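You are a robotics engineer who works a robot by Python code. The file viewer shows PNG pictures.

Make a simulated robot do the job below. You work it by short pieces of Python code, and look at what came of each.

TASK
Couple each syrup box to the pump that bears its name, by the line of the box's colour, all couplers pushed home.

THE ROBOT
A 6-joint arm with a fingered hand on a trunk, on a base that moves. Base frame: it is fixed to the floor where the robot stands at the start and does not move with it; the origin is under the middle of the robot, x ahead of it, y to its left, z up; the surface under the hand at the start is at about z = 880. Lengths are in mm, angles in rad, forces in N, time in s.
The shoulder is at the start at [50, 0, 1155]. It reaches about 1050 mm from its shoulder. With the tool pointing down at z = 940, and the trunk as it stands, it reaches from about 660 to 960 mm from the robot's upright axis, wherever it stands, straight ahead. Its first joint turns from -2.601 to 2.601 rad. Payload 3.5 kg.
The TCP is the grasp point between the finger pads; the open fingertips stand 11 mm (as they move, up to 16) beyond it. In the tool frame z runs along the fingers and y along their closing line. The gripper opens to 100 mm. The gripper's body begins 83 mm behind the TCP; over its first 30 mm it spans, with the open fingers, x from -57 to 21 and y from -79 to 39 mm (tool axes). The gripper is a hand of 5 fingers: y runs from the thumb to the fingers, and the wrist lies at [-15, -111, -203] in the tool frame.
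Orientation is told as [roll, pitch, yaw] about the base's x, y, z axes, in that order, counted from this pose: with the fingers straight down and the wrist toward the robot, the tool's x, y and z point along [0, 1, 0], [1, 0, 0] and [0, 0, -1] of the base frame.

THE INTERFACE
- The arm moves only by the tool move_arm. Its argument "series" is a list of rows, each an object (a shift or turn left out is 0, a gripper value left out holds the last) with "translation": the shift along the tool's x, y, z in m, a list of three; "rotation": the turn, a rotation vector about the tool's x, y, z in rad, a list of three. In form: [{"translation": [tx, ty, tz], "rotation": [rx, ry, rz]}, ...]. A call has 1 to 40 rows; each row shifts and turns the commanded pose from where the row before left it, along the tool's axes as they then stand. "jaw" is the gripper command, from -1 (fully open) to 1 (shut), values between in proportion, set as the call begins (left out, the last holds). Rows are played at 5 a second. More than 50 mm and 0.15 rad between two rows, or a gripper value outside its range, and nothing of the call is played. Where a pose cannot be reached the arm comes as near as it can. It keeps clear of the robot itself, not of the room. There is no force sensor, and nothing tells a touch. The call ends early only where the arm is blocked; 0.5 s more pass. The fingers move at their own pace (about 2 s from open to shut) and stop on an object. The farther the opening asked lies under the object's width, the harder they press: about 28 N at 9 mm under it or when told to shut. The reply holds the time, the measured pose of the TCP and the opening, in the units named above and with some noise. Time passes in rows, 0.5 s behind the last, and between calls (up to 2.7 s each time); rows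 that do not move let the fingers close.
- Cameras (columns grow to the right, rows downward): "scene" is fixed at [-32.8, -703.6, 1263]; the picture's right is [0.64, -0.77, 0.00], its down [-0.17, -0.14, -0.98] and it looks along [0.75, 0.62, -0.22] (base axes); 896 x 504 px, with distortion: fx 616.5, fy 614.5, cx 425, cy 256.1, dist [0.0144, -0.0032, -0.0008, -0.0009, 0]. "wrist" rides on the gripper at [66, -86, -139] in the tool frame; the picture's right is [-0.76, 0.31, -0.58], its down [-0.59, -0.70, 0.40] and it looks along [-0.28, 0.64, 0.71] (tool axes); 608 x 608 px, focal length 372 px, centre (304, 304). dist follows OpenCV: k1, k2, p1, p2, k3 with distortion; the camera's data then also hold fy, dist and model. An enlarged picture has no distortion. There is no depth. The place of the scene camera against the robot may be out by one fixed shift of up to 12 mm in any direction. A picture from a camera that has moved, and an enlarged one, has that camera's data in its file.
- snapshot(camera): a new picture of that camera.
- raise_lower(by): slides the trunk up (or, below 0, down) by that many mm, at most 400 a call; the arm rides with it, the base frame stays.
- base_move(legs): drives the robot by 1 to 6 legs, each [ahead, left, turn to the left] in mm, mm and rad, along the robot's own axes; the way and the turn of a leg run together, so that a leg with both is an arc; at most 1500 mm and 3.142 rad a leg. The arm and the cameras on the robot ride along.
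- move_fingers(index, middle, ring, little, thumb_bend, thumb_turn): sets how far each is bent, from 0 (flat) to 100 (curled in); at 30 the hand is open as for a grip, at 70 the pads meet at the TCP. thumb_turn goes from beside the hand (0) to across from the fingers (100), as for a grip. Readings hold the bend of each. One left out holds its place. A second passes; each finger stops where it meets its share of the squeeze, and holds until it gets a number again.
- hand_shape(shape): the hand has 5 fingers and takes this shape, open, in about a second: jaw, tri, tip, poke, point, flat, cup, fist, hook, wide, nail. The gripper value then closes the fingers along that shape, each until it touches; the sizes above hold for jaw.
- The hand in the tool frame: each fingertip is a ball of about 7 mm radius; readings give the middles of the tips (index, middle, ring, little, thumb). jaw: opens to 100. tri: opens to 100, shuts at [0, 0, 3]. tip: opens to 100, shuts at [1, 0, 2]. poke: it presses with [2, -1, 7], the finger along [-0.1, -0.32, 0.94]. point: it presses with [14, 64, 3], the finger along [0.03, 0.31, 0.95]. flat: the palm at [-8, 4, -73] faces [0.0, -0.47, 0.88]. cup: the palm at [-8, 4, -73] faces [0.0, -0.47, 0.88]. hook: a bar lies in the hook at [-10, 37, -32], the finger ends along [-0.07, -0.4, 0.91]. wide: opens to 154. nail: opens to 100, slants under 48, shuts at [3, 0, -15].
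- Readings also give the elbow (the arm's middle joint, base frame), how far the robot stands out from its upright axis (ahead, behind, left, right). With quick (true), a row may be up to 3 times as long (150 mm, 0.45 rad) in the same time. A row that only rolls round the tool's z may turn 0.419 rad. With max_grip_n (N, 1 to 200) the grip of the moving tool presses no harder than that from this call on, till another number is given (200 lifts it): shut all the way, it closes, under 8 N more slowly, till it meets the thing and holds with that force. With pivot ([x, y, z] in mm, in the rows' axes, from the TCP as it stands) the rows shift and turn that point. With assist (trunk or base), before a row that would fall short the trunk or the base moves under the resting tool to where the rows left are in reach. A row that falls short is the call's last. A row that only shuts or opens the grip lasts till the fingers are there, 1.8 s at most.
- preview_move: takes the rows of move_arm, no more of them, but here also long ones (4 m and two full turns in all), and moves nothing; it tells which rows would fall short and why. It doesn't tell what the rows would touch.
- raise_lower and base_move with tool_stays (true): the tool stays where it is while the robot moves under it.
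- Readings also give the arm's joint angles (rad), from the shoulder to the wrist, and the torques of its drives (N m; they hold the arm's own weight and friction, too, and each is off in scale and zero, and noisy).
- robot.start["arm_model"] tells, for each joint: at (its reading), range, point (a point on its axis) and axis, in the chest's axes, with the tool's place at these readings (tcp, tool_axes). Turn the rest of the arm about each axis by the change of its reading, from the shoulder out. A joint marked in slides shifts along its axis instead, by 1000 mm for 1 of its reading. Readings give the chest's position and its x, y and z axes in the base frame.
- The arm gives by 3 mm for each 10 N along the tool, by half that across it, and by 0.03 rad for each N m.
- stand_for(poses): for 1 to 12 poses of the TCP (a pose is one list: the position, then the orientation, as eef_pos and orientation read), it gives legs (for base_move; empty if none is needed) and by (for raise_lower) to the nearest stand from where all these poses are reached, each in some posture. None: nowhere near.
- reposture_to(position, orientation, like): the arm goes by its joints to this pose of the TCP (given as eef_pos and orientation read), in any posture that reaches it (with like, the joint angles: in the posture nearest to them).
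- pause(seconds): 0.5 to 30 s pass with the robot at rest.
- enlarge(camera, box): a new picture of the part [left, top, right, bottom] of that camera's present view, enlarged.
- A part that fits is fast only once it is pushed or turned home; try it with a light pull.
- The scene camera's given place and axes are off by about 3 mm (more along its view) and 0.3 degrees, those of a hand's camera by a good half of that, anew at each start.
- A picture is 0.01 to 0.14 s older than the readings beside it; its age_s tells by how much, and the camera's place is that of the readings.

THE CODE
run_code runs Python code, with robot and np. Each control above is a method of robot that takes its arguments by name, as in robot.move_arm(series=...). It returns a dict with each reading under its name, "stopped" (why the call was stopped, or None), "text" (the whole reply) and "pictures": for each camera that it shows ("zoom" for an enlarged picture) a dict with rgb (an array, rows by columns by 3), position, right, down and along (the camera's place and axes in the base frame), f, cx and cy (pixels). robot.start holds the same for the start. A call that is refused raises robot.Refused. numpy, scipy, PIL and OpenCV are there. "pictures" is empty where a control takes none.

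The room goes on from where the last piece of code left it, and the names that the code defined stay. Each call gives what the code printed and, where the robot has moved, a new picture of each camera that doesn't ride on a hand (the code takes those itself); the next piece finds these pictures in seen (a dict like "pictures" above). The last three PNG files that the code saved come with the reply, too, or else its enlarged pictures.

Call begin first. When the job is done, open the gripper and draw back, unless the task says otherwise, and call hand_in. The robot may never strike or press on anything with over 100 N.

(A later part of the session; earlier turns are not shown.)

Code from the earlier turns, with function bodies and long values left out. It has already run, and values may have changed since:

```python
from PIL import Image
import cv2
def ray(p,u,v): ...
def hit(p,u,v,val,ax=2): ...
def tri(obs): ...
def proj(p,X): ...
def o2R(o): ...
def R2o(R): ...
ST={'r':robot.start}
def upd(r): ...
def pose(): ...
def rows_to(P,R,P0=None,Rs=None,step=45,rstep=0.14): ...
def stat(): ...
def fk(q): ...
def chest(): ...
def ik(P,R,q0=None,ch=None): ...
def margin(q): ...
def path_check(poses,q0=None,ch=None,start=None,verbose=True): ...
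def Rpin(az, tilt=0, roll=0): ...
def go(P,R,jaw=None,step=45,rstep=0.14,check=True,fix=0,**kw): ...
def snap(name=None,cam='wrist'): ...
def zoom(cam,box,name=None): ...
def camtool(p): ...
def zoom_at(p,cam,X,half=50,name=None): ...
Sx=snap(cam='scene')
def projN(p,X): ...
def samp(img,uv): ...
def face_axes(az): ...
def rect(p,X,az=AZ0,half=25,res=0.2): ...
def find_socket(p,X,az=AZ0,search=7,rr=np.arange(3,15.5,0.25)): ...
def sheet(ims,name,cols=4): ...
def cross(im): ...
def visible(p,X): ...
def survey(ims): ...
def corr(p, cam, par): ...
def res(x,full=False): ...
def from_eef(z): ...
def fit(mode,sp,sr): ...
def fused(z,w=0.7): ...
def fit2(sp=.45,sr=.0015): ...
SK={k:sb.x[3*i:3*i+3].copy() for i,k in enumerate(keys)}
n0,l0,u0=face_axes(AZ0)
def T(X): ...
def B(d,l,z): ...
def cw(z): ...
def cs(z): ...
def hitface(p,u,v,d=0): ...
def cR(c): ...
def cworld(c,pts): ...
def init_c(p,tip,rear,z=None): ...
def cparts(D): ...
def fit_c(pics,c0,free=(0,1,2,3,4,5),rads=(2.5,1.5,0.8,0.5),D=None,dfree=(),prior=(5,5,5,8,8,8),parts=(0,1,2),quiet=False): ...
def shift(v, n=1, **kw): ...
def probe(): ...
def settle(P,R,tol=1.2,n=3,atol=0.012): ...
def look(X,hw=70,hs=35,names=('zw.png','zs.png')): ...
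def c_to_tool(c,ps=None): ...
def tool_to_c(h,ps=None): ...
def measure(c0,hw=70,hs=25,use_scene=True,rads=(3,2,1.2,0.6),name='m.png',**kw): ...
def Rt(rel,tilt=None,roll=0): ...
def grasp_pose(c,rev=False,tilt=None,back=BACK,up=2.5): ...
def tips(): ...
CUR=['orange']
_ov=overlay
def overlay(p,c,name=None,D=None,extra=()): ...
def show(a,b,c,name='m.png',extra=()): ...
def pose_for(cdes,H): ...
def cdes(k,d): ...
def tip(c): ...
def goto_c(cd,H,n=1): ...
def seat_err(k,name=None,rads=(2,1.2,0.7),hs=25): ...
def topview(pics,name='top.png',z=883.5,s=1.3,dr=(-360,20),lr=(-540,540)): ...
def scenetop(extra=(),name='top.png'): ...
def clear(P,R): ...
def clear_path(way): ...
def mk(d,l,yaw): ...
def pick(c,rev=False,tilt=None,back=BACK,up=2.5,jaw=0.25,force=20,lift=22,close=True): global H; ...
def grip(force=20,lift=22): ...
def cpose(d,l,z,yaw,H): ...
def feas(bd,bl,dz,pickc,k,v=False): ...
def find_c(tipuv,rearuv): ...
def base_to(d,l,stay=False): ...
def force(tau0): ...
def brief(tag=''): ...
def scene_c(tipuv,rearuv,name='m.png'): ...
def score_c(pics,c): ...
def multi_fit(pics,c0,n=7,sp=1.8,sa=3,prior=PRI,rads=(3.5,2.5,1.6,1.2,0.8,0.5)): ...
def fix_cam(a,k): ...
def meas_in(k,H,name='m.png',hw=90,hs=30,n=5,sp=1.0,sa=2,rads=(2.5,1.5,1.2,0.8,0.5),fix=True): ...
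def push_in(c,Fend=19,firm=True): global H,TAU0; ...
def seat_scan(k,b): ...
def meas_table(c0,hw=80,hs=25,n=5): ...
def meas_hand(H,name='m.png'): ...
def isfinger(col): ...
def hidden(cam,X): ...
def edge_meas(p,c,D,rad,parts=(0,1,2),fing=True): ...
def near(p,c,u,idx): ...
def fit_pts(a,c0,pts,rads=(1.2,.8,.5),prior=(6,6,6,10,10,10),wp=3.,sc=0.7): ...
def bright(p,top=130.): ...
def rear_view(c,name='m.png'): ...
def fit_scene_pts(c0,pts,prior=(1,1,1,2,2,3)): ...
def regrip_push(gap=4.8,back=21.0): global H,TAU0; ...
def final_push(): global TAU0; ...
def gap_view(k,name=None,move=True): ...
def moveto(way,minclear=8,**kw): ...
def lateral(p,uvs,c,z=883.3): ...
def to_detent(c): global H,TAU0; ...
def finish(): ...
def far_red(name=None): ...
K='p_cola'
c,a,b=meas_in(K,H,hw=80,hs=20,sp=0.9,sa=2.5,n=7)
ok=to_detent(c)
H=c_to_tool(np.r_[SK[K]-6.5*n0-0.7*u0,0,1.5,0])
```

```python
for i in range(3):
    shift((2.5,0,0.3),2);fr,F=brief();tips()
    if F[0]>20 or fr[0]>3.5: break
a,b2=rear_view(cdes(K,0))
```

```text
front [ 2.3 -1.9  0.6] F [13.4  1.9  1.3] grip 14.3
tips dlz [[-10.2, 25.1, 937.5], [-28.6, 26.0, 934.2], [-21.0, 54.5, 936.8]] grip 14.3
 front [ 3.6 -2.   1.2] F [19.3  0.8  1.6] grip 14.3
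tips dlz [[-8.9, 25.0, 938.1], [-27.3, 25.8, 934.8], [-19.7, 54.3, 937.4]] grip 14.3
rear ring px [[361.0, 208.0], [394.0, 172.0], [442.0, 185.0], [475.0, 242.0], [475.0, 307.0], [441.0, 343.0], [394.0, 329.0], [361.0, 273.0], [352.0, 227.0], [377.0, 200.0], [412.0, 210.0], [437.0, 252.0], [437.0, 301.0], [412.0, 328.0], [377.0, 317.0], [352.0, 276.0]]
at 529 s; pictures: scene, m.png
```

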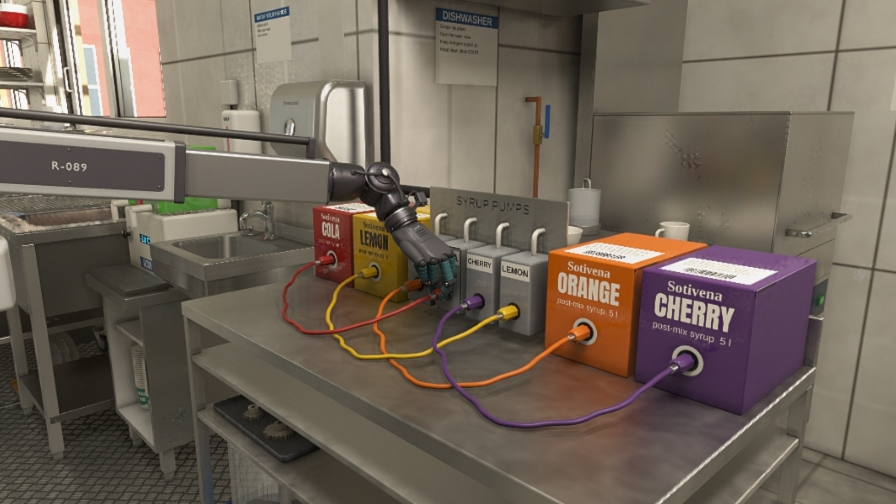

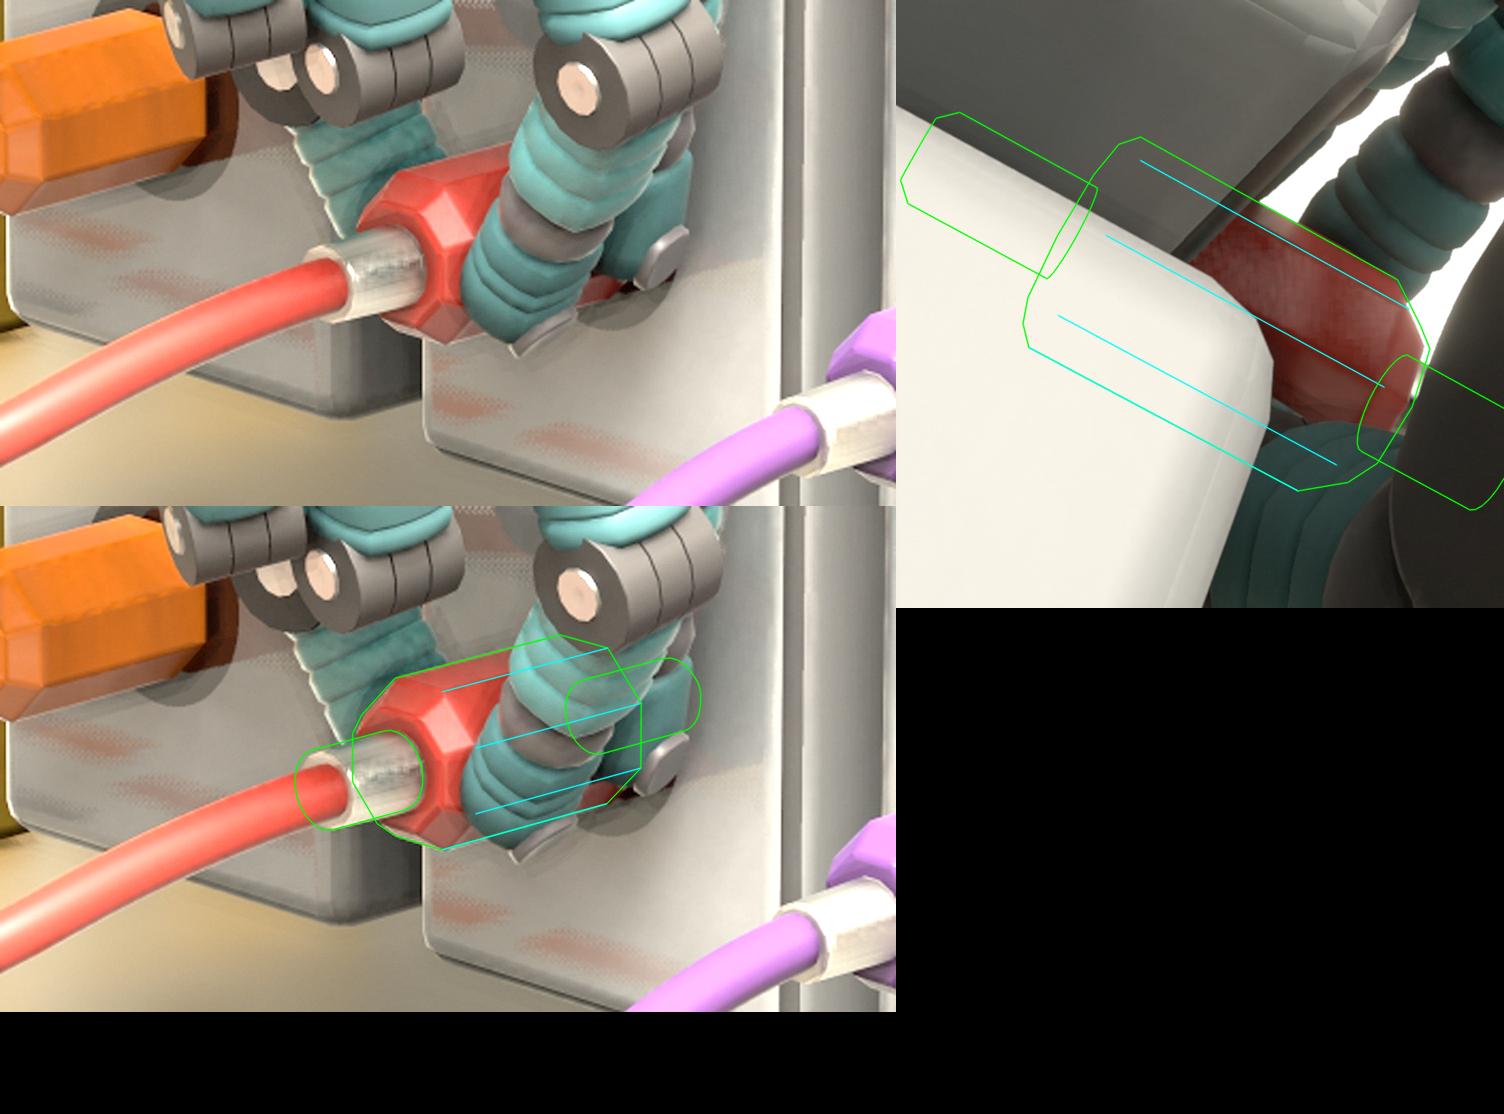

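```python
import inspect
print(K)
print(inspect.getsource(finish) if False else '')
brief()
finish()
```

```text
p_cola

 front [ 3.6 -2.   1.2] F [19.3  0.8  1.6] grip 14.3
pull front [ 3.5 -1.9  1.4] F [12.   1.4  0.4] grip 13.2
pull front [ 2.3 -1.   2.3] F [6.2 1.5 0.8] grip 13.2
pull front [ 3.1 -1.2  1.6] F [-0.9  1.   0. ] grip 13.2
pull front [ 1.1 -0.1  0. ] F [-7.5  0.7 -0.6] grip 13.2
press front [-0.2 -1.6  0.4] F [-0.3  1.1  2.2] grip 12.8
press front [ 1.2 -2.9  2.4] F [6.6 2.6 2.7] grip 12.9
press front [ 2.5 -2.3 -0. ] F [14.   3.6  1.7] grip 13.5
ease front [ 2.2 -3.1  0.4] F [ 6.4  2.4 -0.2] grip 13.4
at 538 s; pictures: scene, g.png
```

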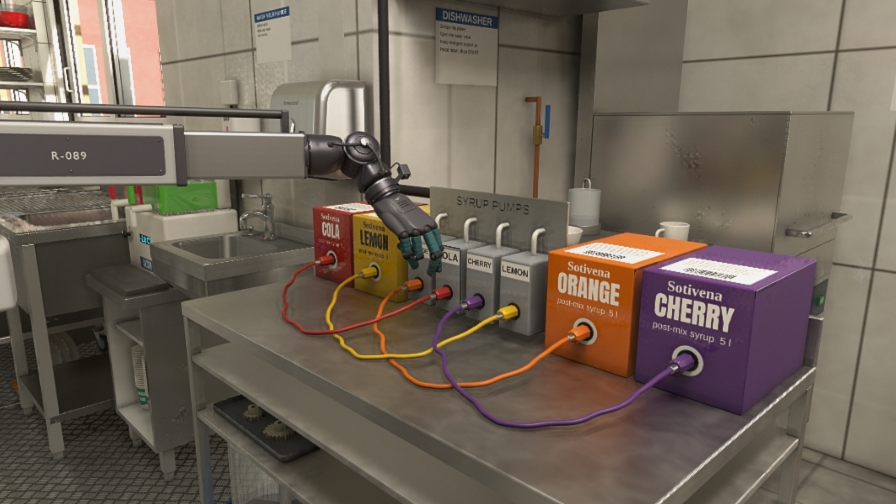

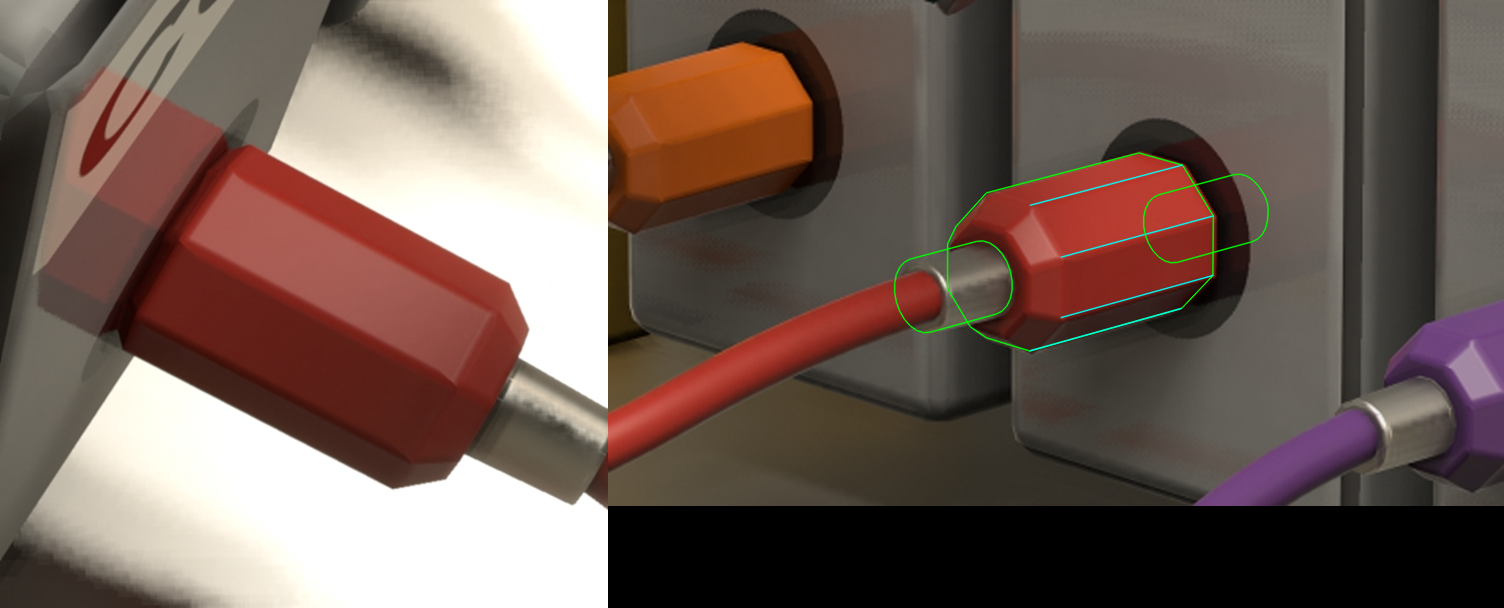

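```python
print(SK.keys())
print(pose())
```

```text
dict_keys(['b_cherry', 'b_orange', 'p_lemon', 'p_cherry', 'p_cola', 'p_orange', 'b_lemon', 'b_cola'])
(array([791.2, -10.1, 996.2]), array([[ 0.972, -0.121,  0.204],
       [-0.118, -0.993, -0.027],
       [ 0.206,  0.002, -0.979]]))
at 538 s; pictures: none, as the robot has not moved
```

```python
moveto([(B(-150,100,1080),Rt(0,10))])
upd(robot.pause(seconds=1))
ims=[]
for k in SK:
    b=cs(zoom_at(cs(Sx),'scene',SK[k]-20*n0,half=24 if k in('b_cherry','b_orange') else 16))
    im=_ov(b,cdes(k,0))
    im=cv2.putText(np.ascontiguousarray(im),k,(10,30),cv2.FONT_HERSHEY_SIMPLEX,1,(255,255,255),2)
    ims.append(im)
sheet(ims[:4],'v1.png',2);sheet(ims[4:],'v2.png',2)
```

```text
at 540 s; pictures: scene, v1.png, v2.png
```

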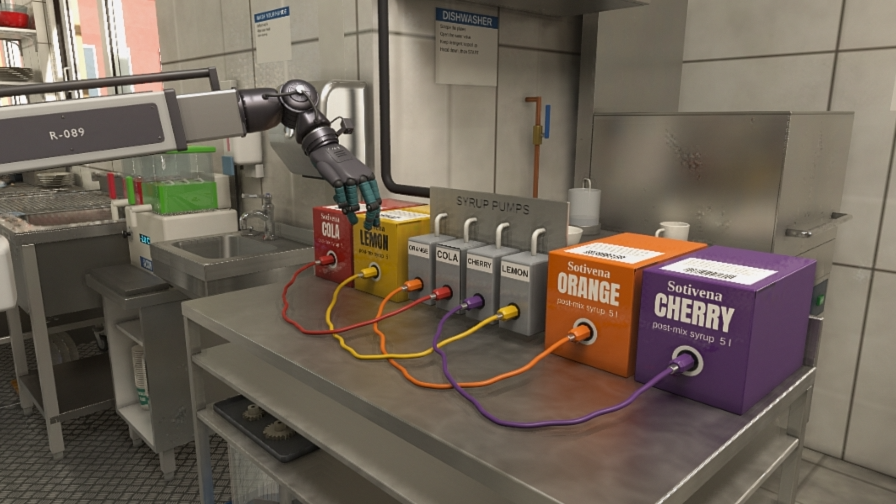

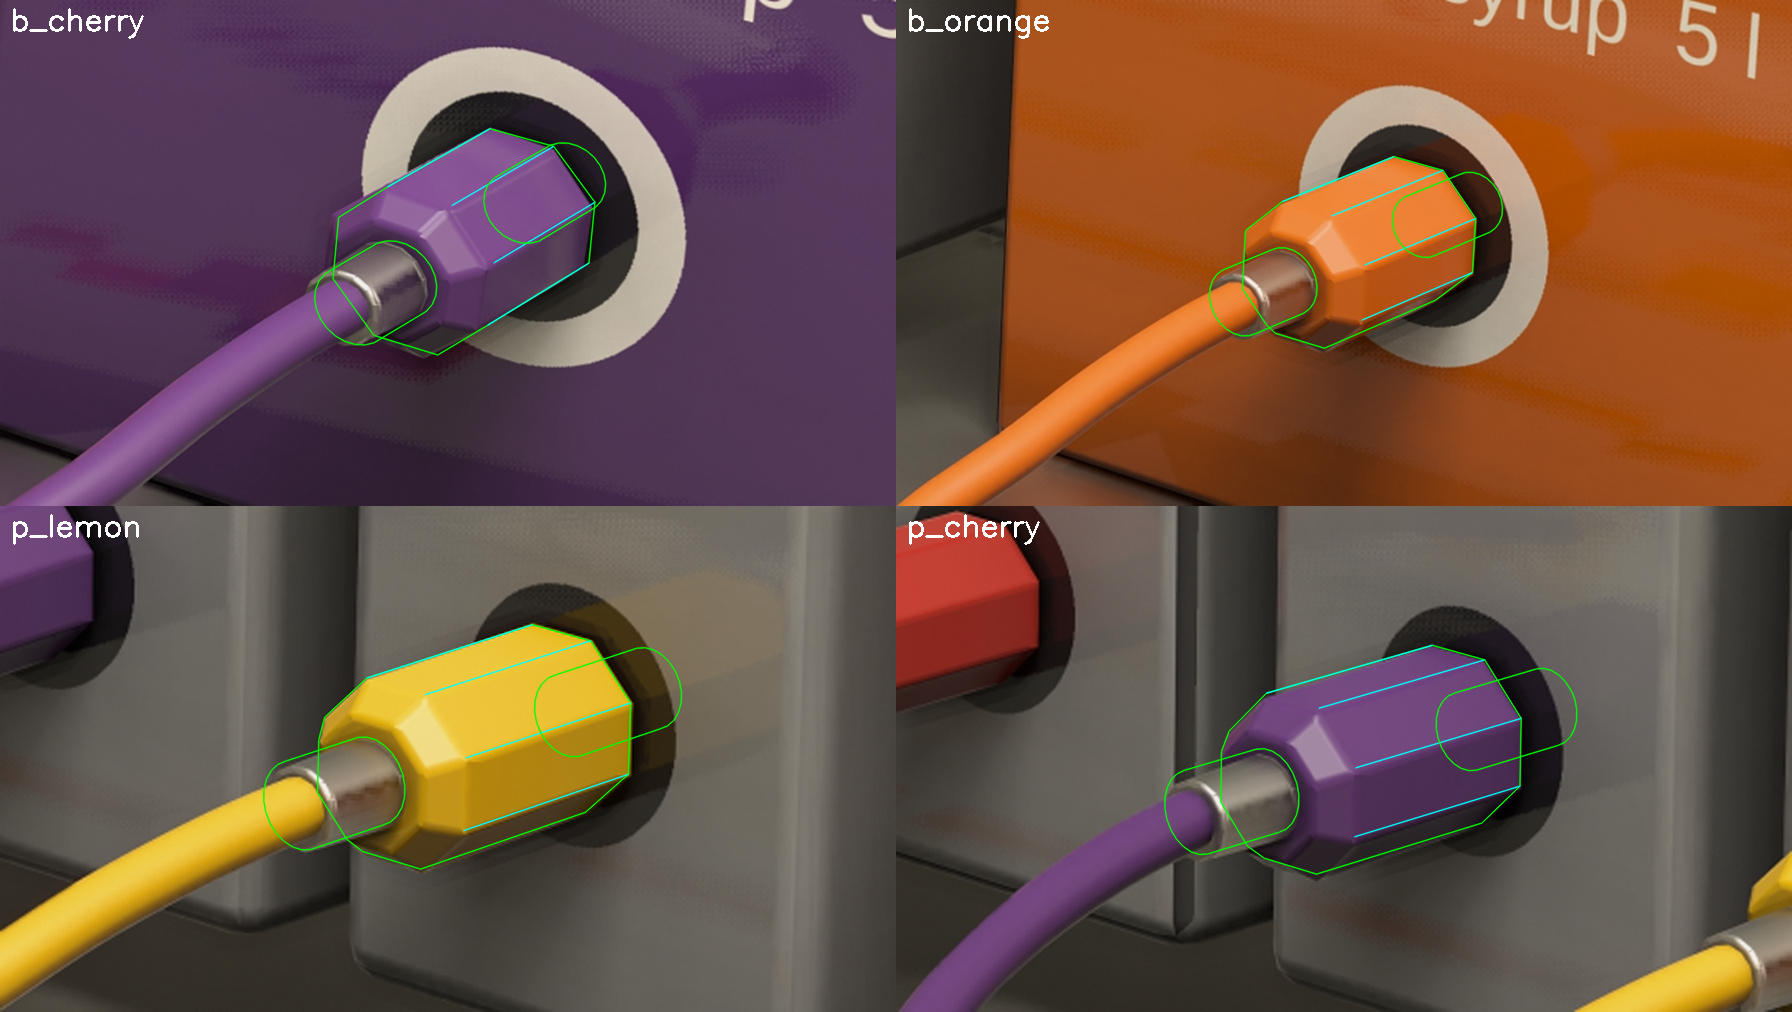

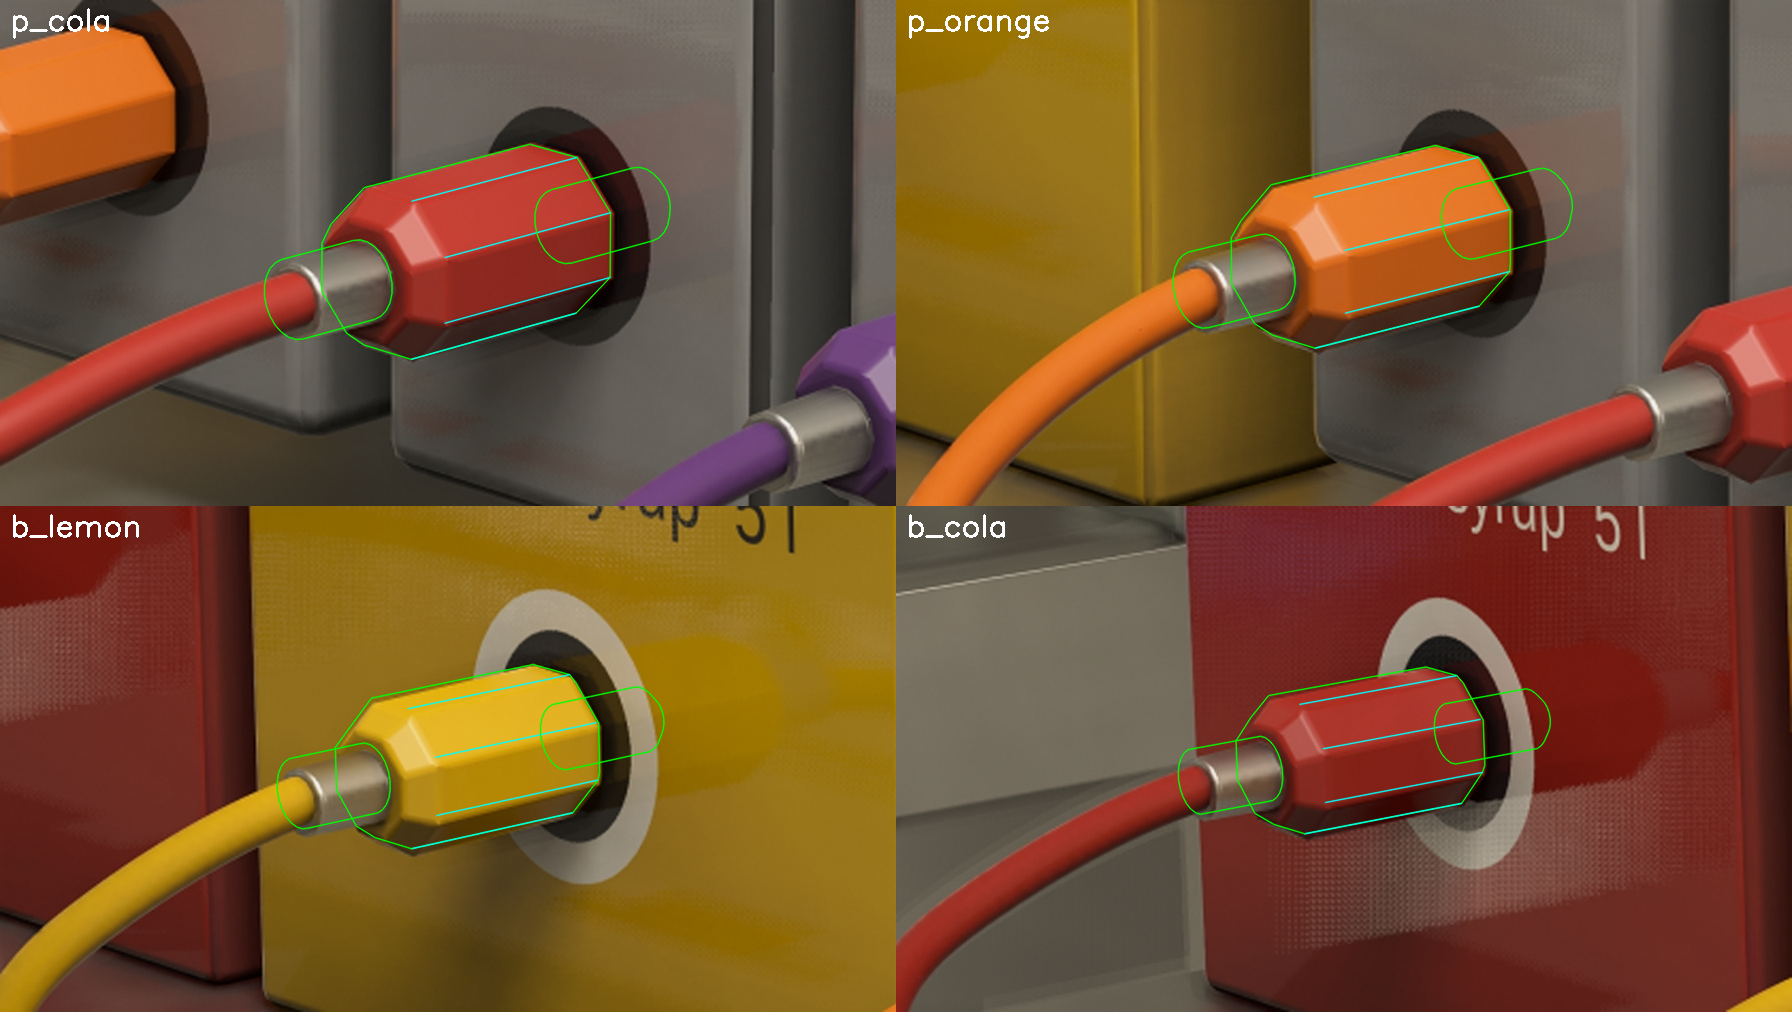

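```python
GV={}
def lab(im,k): return cv2.putText(np.ascontiguousarray(im.copy()),k,(10,30),cv2.FONT_HERSHEY_SIMPLEX,1,(0,255,0),2)
for k in ['b_cola','b_lemon','p_orange','p_cola','p_cherry','p_lemon']:
    try:
        GV[k]=gap_view(k)
    except Exception as e:
        print(k,e);break
sheet([lab(GV[k]['rgb'],k) for k in GV],'gv.png',3)
print(T(pose()[0]))
```

```text
off [1.132 2.477 2.645] 0.004032938461317027
off [ 0.24  -3.163 -0.926] 0.003327361535707112
[ -63.717 -126.65  1002.7  ]
at 552 s; pictures: scene, gv.png
```

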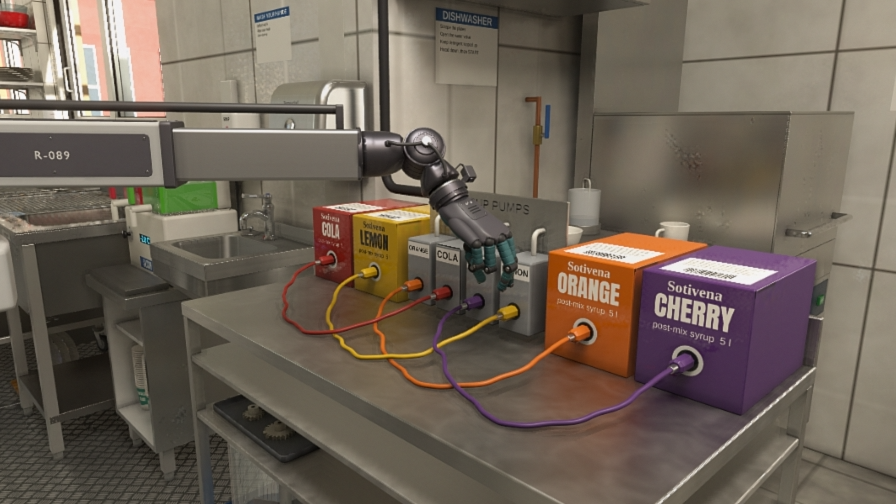

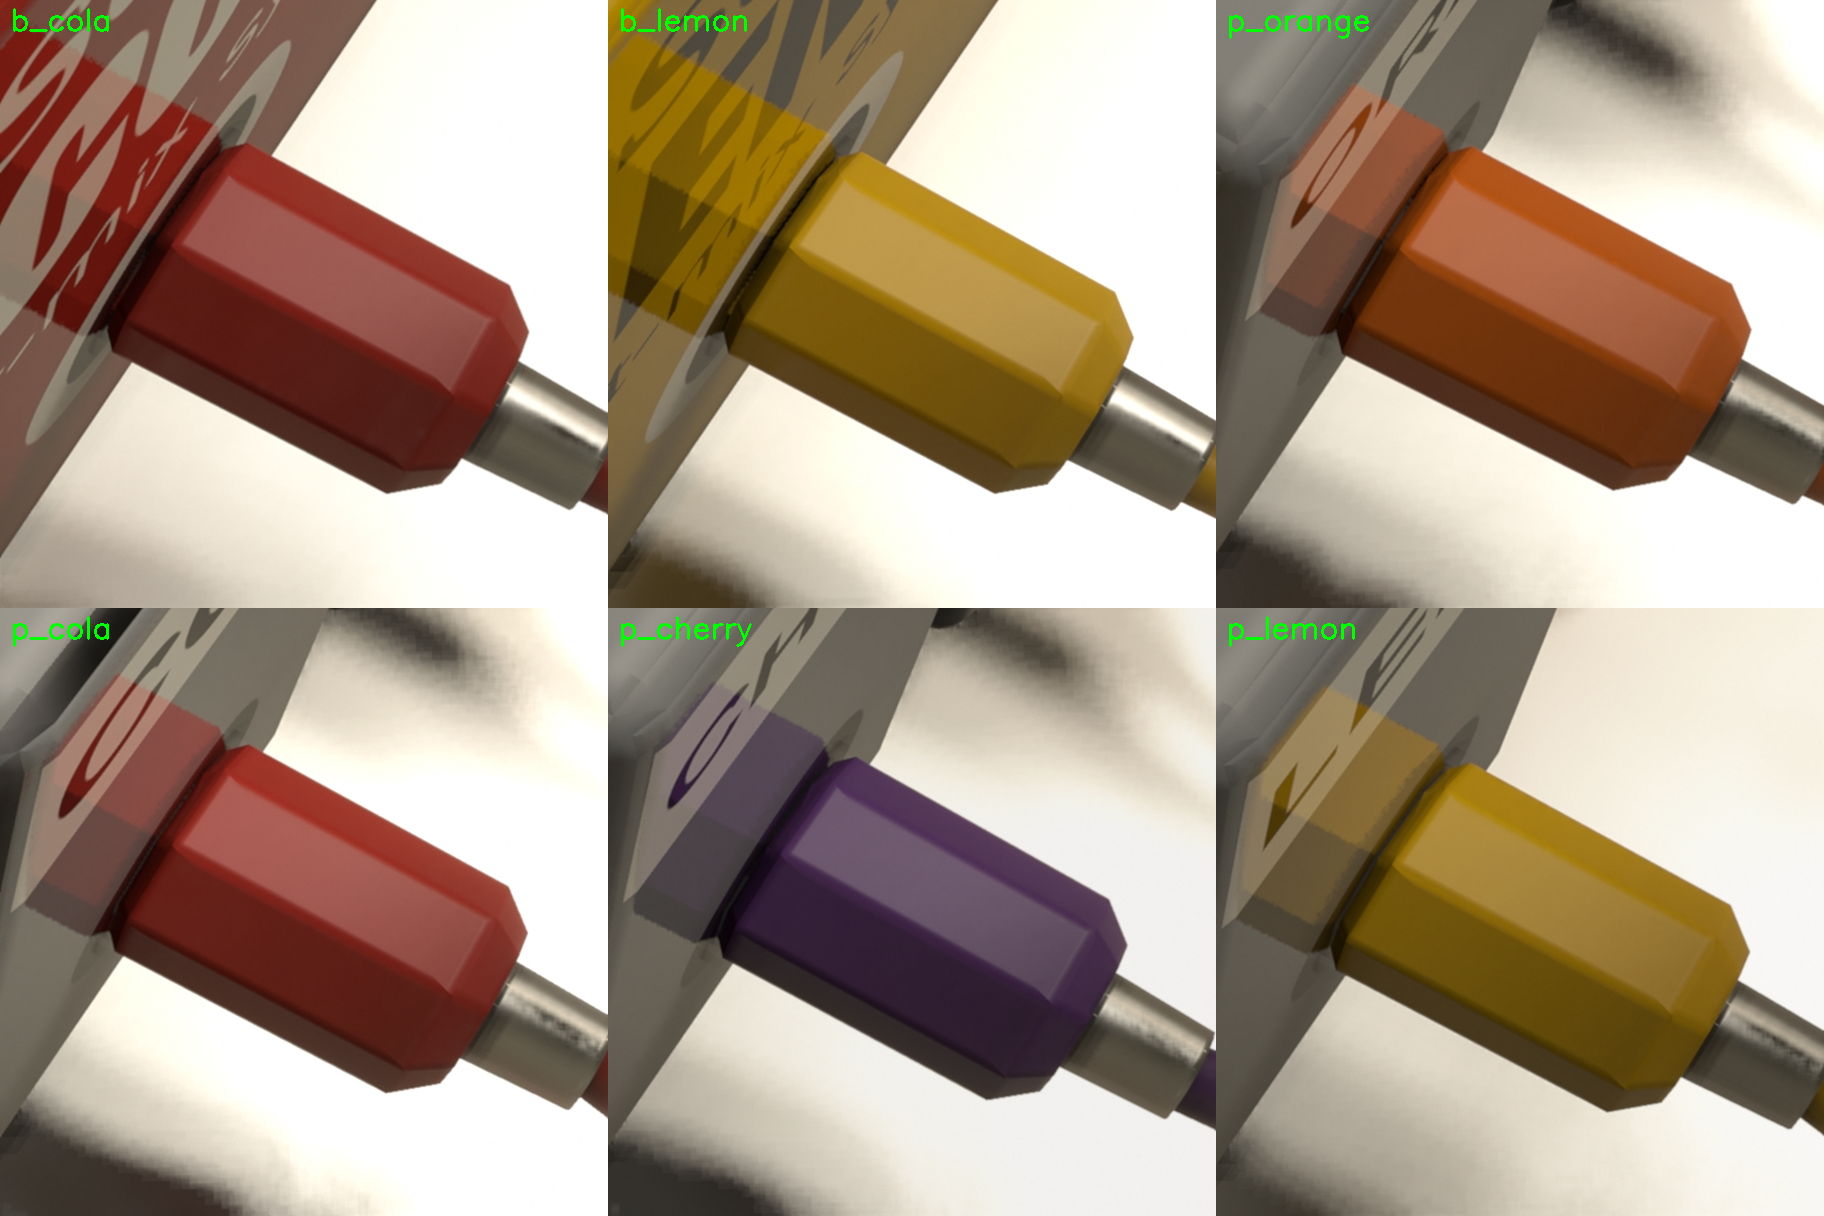

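```python
moveto([(B(-120,-100,1040),Rt(0,10)),(B(-150,60,1090),Rt(0,10))])
base_to(-740,90)
for k in ['b_orange','b_cherry']:
    GV[k]=gap_view(k)
sheet([lab(GV[k]['rgb'],k) for k in ['b_orange','b_cherry']],'gv.png',2)
print(T(pose()[0]))
```

```text
base [-743.459   91.629    0.   ] -0.001 tcp [-120.964 -224.845 1090.6  ]
off [0.314 2.668 1.895] 0.004909481624236896
[ -60.546 -423.518 1004.8  ]
at 560 s; pictures: scene, gv.png
```

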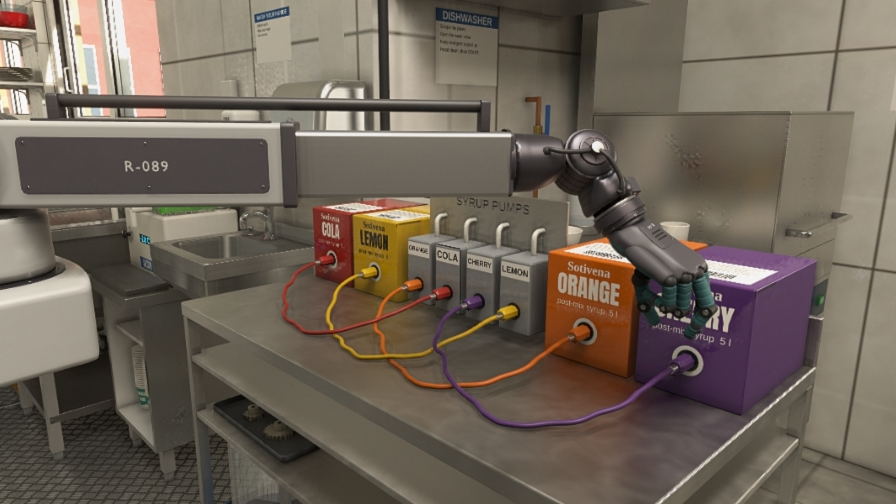

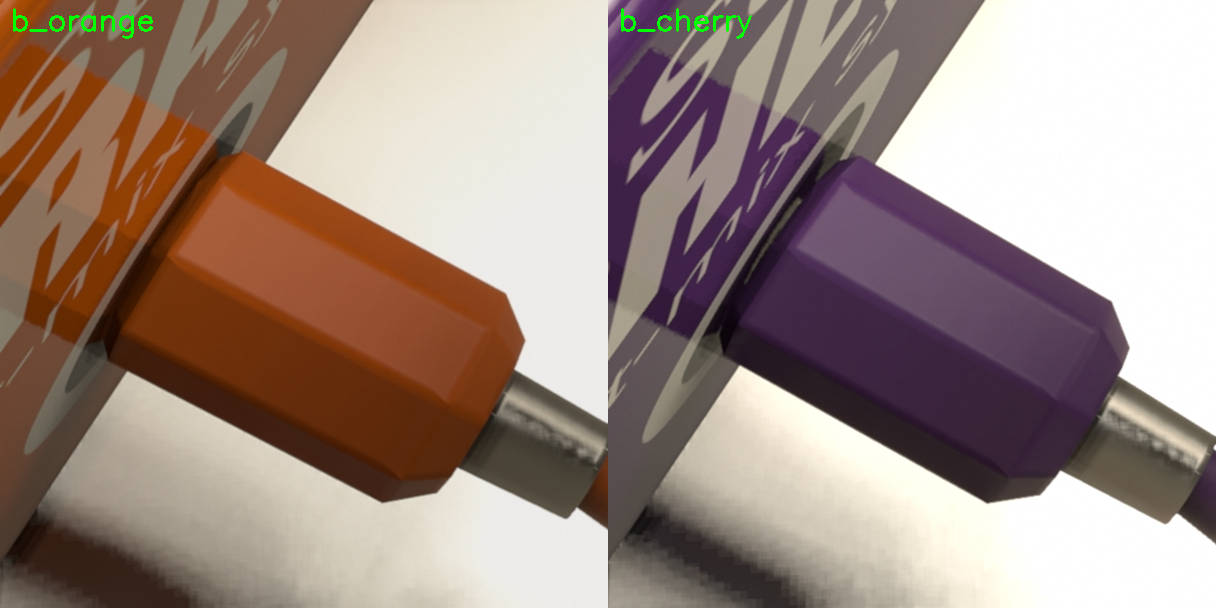

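```python
K='b_cherry';CUR[0]='purple'
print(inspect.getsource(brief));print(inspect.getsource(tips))
R=Rt(0,12)
P0=SK[K]+(-21.5)*n0+3.6*u0+0.5*l0
moveto([(P0-25*n0+40*u0,R)],minclear=4)
go(P0-6*n0+14*u0,R,step=8)
H=c_to_tool(cdes(K,-0.5));TAU0=np.array(ST['r']['joint torques'])
regrip_push(gap=0.5)
p=cw(snap());a=cw(zoom_at(p,'wrist',SK[K]-18*n0,half=90,name='w.png'))
b=cs(zoom_at(cs(Sx),'scene',SK[K]-20*n0,half=40,name='s.png'))
```

```text
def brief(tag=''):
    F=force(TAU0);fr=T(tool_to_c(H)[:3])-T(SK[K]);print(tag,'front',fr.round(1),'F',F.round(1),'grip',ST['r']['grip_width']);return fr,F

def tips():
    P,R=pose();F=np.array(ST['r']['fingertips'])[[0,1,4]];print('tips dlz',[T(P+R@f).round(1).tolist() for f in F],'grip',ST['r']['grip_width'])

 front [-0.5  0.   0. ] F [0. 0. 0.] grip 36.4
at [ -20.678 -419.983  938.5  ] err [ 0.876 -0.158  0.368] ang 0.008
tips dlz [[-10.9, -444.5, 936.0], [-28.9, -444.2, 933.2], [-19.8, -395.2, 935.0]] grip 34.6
at 564 s; pictures: scene, w.png, s.png
```

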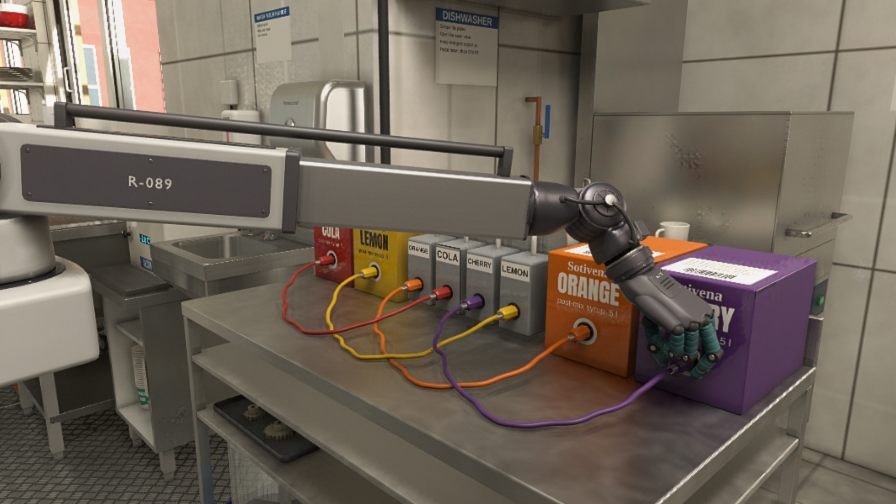

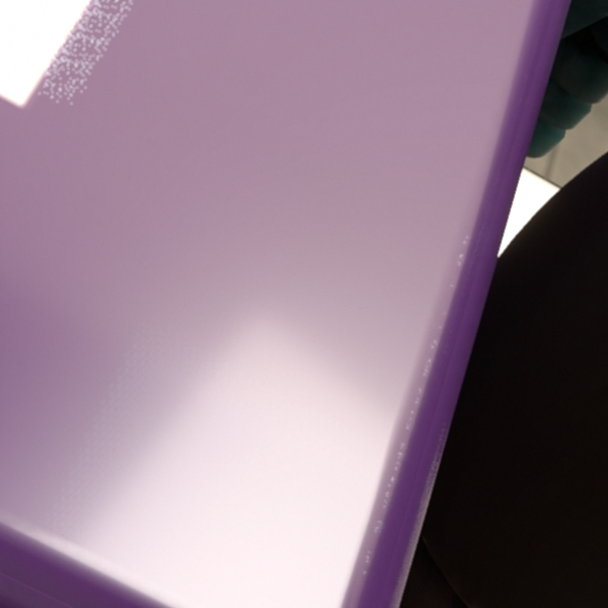

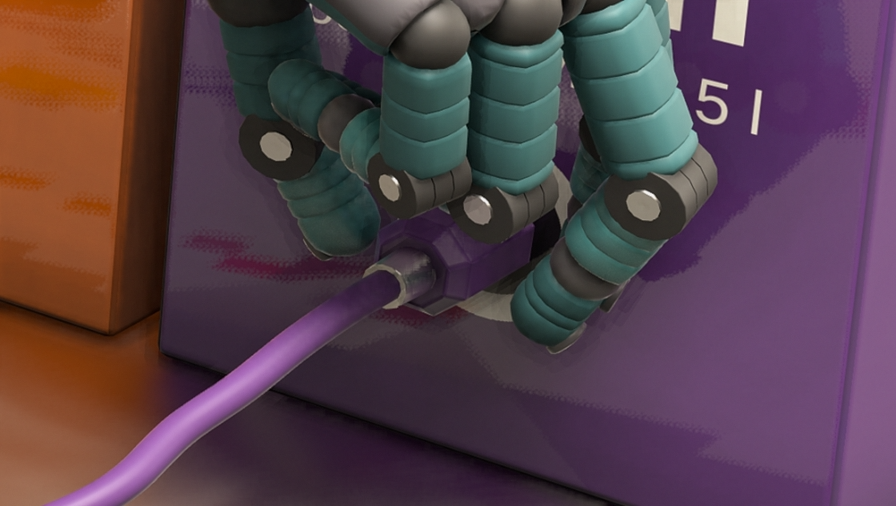

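```python
TAU0=np.array(ST['r']['joint torques'])
upd(robot.move_arm(series=[{}],jaw=1,max_grip_n=200));upd(robot.pause(seconds=1));brief();tips()
for i in range(5):
    shift((2.5,0,0),2);fr,F=brief()
    if F[0]>14: break
tips()
b=cs(zoom_at(cs(Sx),'scene',SK[K]-20*n0,half=24));Image.fromarray(_ov(b,cdes(K,0))).save('s.png')
```

```text
front [ 1.8 -1.  -0.3] F [-4.3  1.7 -0.9] grip 11.5
tips dlz [[-14.7, -433.5, 935.9], [-29.5, -431.5, 933.2], [-18.9, -404.2, 935.7]] grip 11.5
 front [ 0.8 -1.8 -0.5] F [-0.4  0.5 -0.5] grip 11.4
 front [ 2.6 -1.7  0.4] F [3.4 1.8 0.2] grip 11.4
 front [ 1.9 -2.7 -0.6] F [7.6 2.4 0. ] grip 11.4
 front [ 3.8 -2.8  0.1] F [11.1  2.3 -0.8] grip 11.5
 front [ 4.5 -4.   0.6] F [15.1  2.  -1.7] grip 11.6
tips dlz [[-11.4, -434.6, 936.7], [-26.9, -435.7, 933.1], [-20.5, -406.9, 936.0]] grip 11.6
at 571 s; pictures: scene, s.png
```

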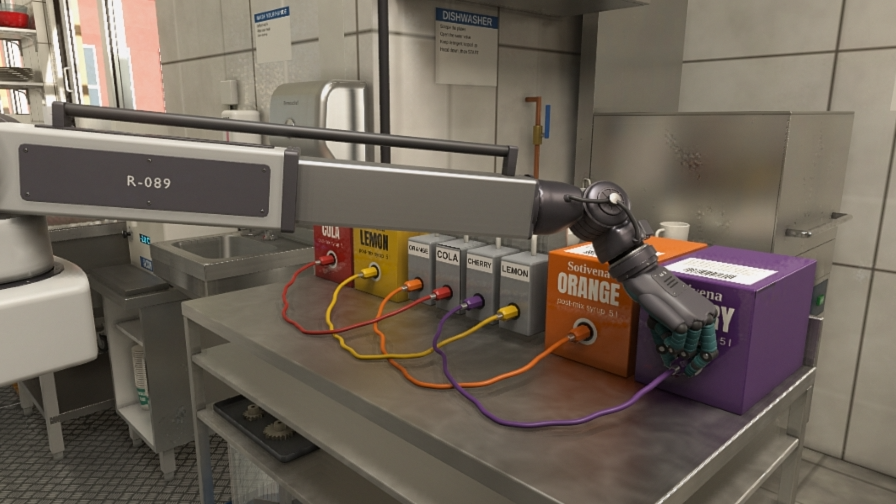

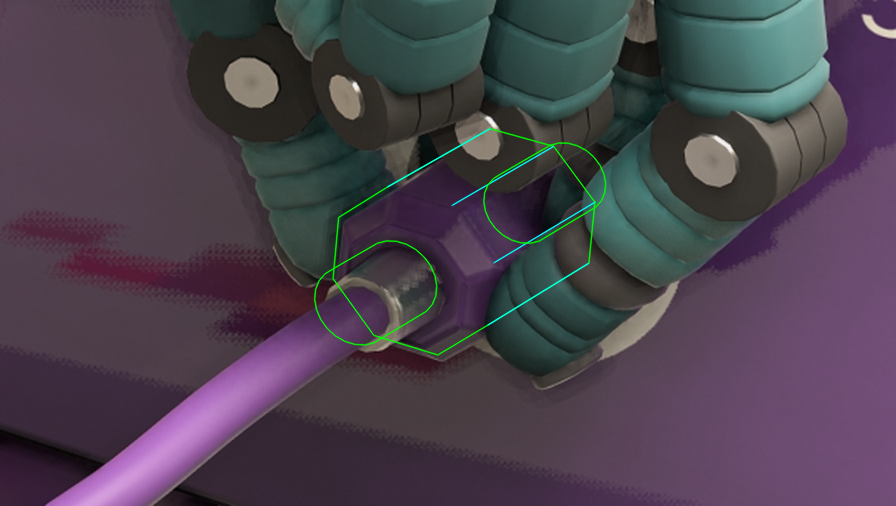

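```python
shift((0,2.0,0.3),2);fr,F=brief('centre')
b0=cs(zoom_at(cs(Sx),'scene',SK[K]-20*n0,half=24));i0=_ov(b0,cdes(K,0))
shift((-np.clip((F[0]-3)/1.7,0,7),0,0),3);brief('ease')
upd(robot.move_arm(series=[{}],jaw=0.3))
shift((-6,0,12),2);shift((-35,0,45),3);upd(robot.pause(seconds=1.0))
g=gap_view(K);b=cs(zoom_at(cs(Sx),'scene',SK[K]-20*n0,half=24))
sheet([GV['b_cherry']['rgb'],g['rgb']],'g.png',2)
sheet([i0,_ov(b,cdes(K,0))],'s.png',2)
```

```text
centre front [ 5.  -1.3  0.1] F [14.5  6.3 -0.7] grip 11.6
ease front [ 3.3 -2.1  0.1] F [ 2.4  7.7 -2.6] grip 11.6
at 578 s; pictures: scene, g.png, s.png
```

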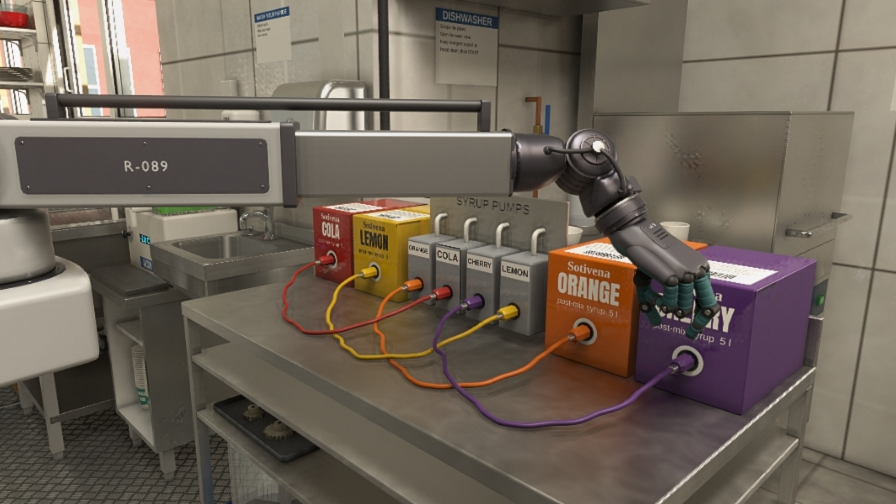

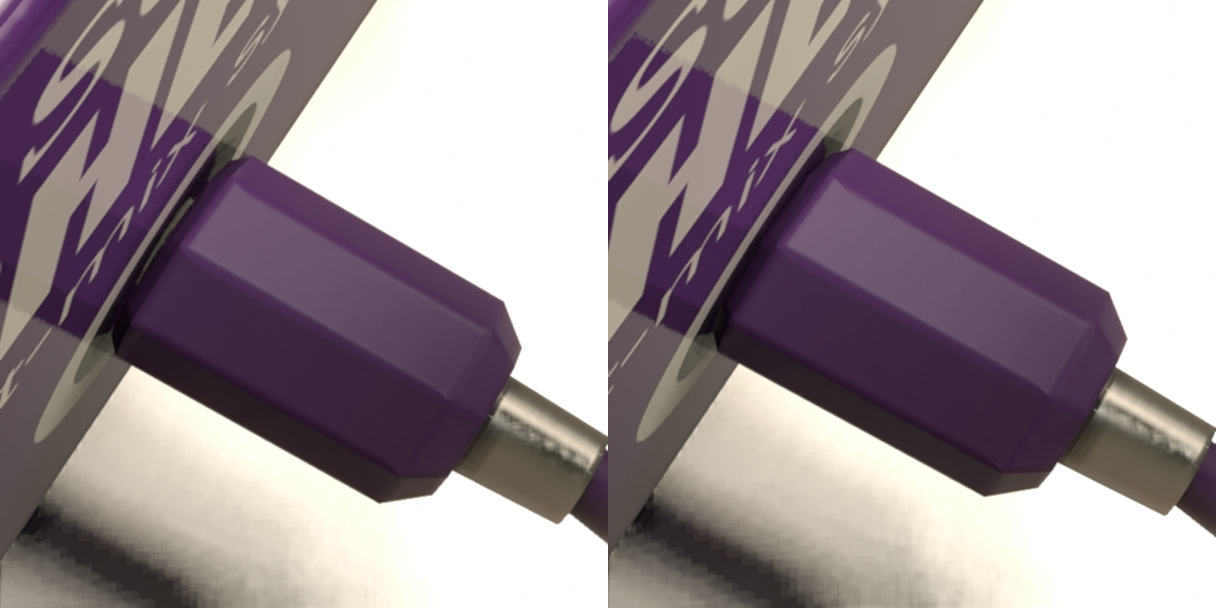

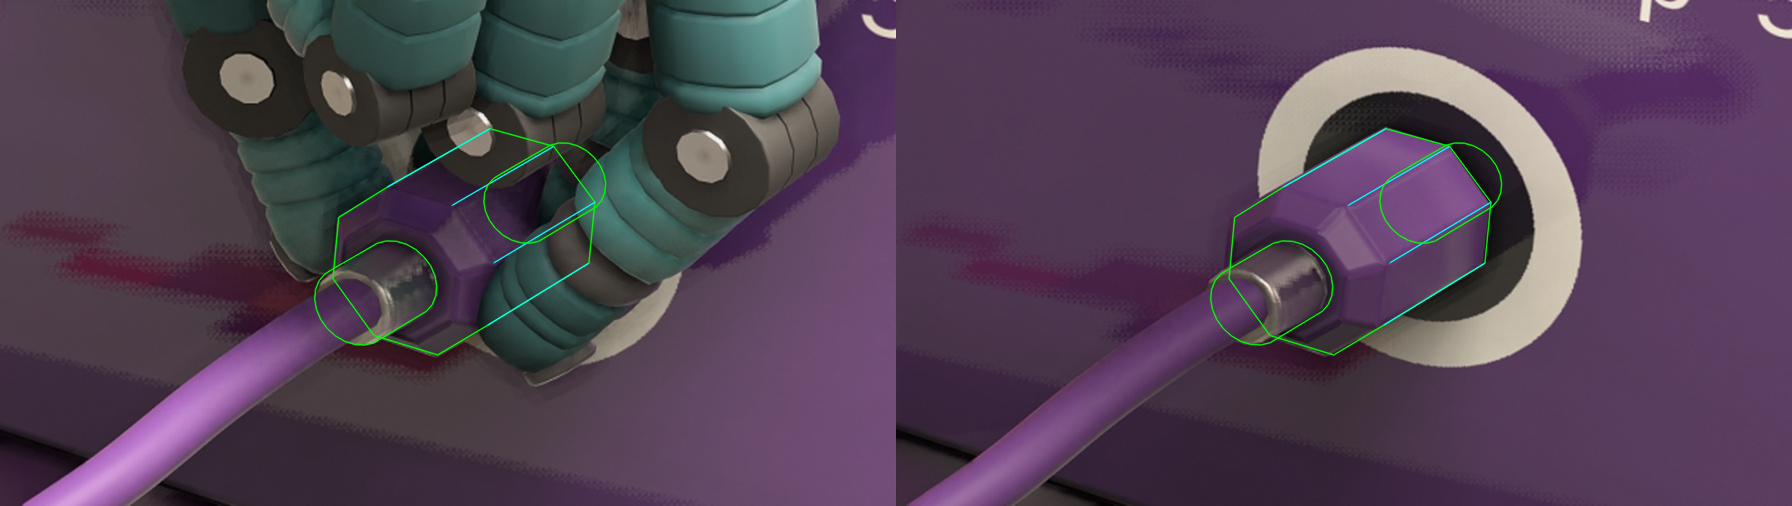

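```python
moveto([(B(-130,-400,1080),Rt(0,10)),(B(-220,-150,1180),Rt(10,10))])
upd(robot.move_arm(series=[{}],jaw=-1))
upd(robot.pause(seconds=8))
print(T(pose()[0]),ST['r']['grip_width'])
z=zoom('scene',[270,170,830,485],'all.png')
z=zoom('scene',[385,225,555,321],'pumps.png')
ims=[]
for k in SK:
    b=cs(zoom_at(cs(Sx),'scene',SK[k]-20*n0,half=24 if k in('b_cherry','b_orange') else 16))
    ims.append(lab(_ov(b,cdes(k,0))[:,170:730],k))
sheet(ims,'v1.png',4)
```

```text
[ 665.97  -437.811 1080.   ] q [ 0.769  1.676  0.     0.166 -0.444 -1.171  1.049] margin 0.67 minq5 1.12
[ 607.431 -178.633 1180.   ] q [ 0.473  1.943  0.    -0.019 -0.47  -1.463  1.038] margin -0.09 minq5 1.21
Traceback (most recent call last):
  File "code128", line 1, in <module>
    moveto([(B(-130,-400,1080),Rt(0,10)),(B(-220,-150,1180),Rt(10,10))])
    ~~~~~~^^^^^^^^^^^^^^^^^^^^^^^^^^^^^^^^^^^^^^^^^^^^^^^^^^^^^^^^^^^^^^
  File "code86", line 4, in moveto
    if w<0.02 or cl[0]<minclear: path_check(way);raise RuntimeError('margin %s %s'%(w,cl))
                                                 ^^^^^^^^^^^^^^^^^^^^^^^^^^^^^^^^^^^^^^^^^
RuntimeError: margin -0.092890334815081 (49.1, 7)
at 578 s; pictures: none, as the robot has not moved
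```

```python
moveto([(B(-130,-400,1080),Rt(0,10)),(B(-200,-380,1200),Rt(0,10))])
upd(robot.move_arm(series=[{}],jaw=-1))
upd(robot.pause(seconds=8))
print(T(pose()[0]),ST['r']['grip_width'])
z=zoom('scene',[270,170,830,485],'all.png')
z=zoom('scene',[385,225,555,321],'pumps.png')
ims=[]
for k in SK:
    b=cs(zoom_at(cs(Sx),'scene',SK[k]-20*n0,half=24 if k in('b_cherry','b_orange') else 16))
    ims.append(lab(_ov(b,cdes(k,0))[:,170:730],k))
sheet(ims,'v1.png',4)
```

```text
[-200.49  -378.201 1198.5  ] 99.4
at 590 s; pictures: scene, all.png, pumps.png
```

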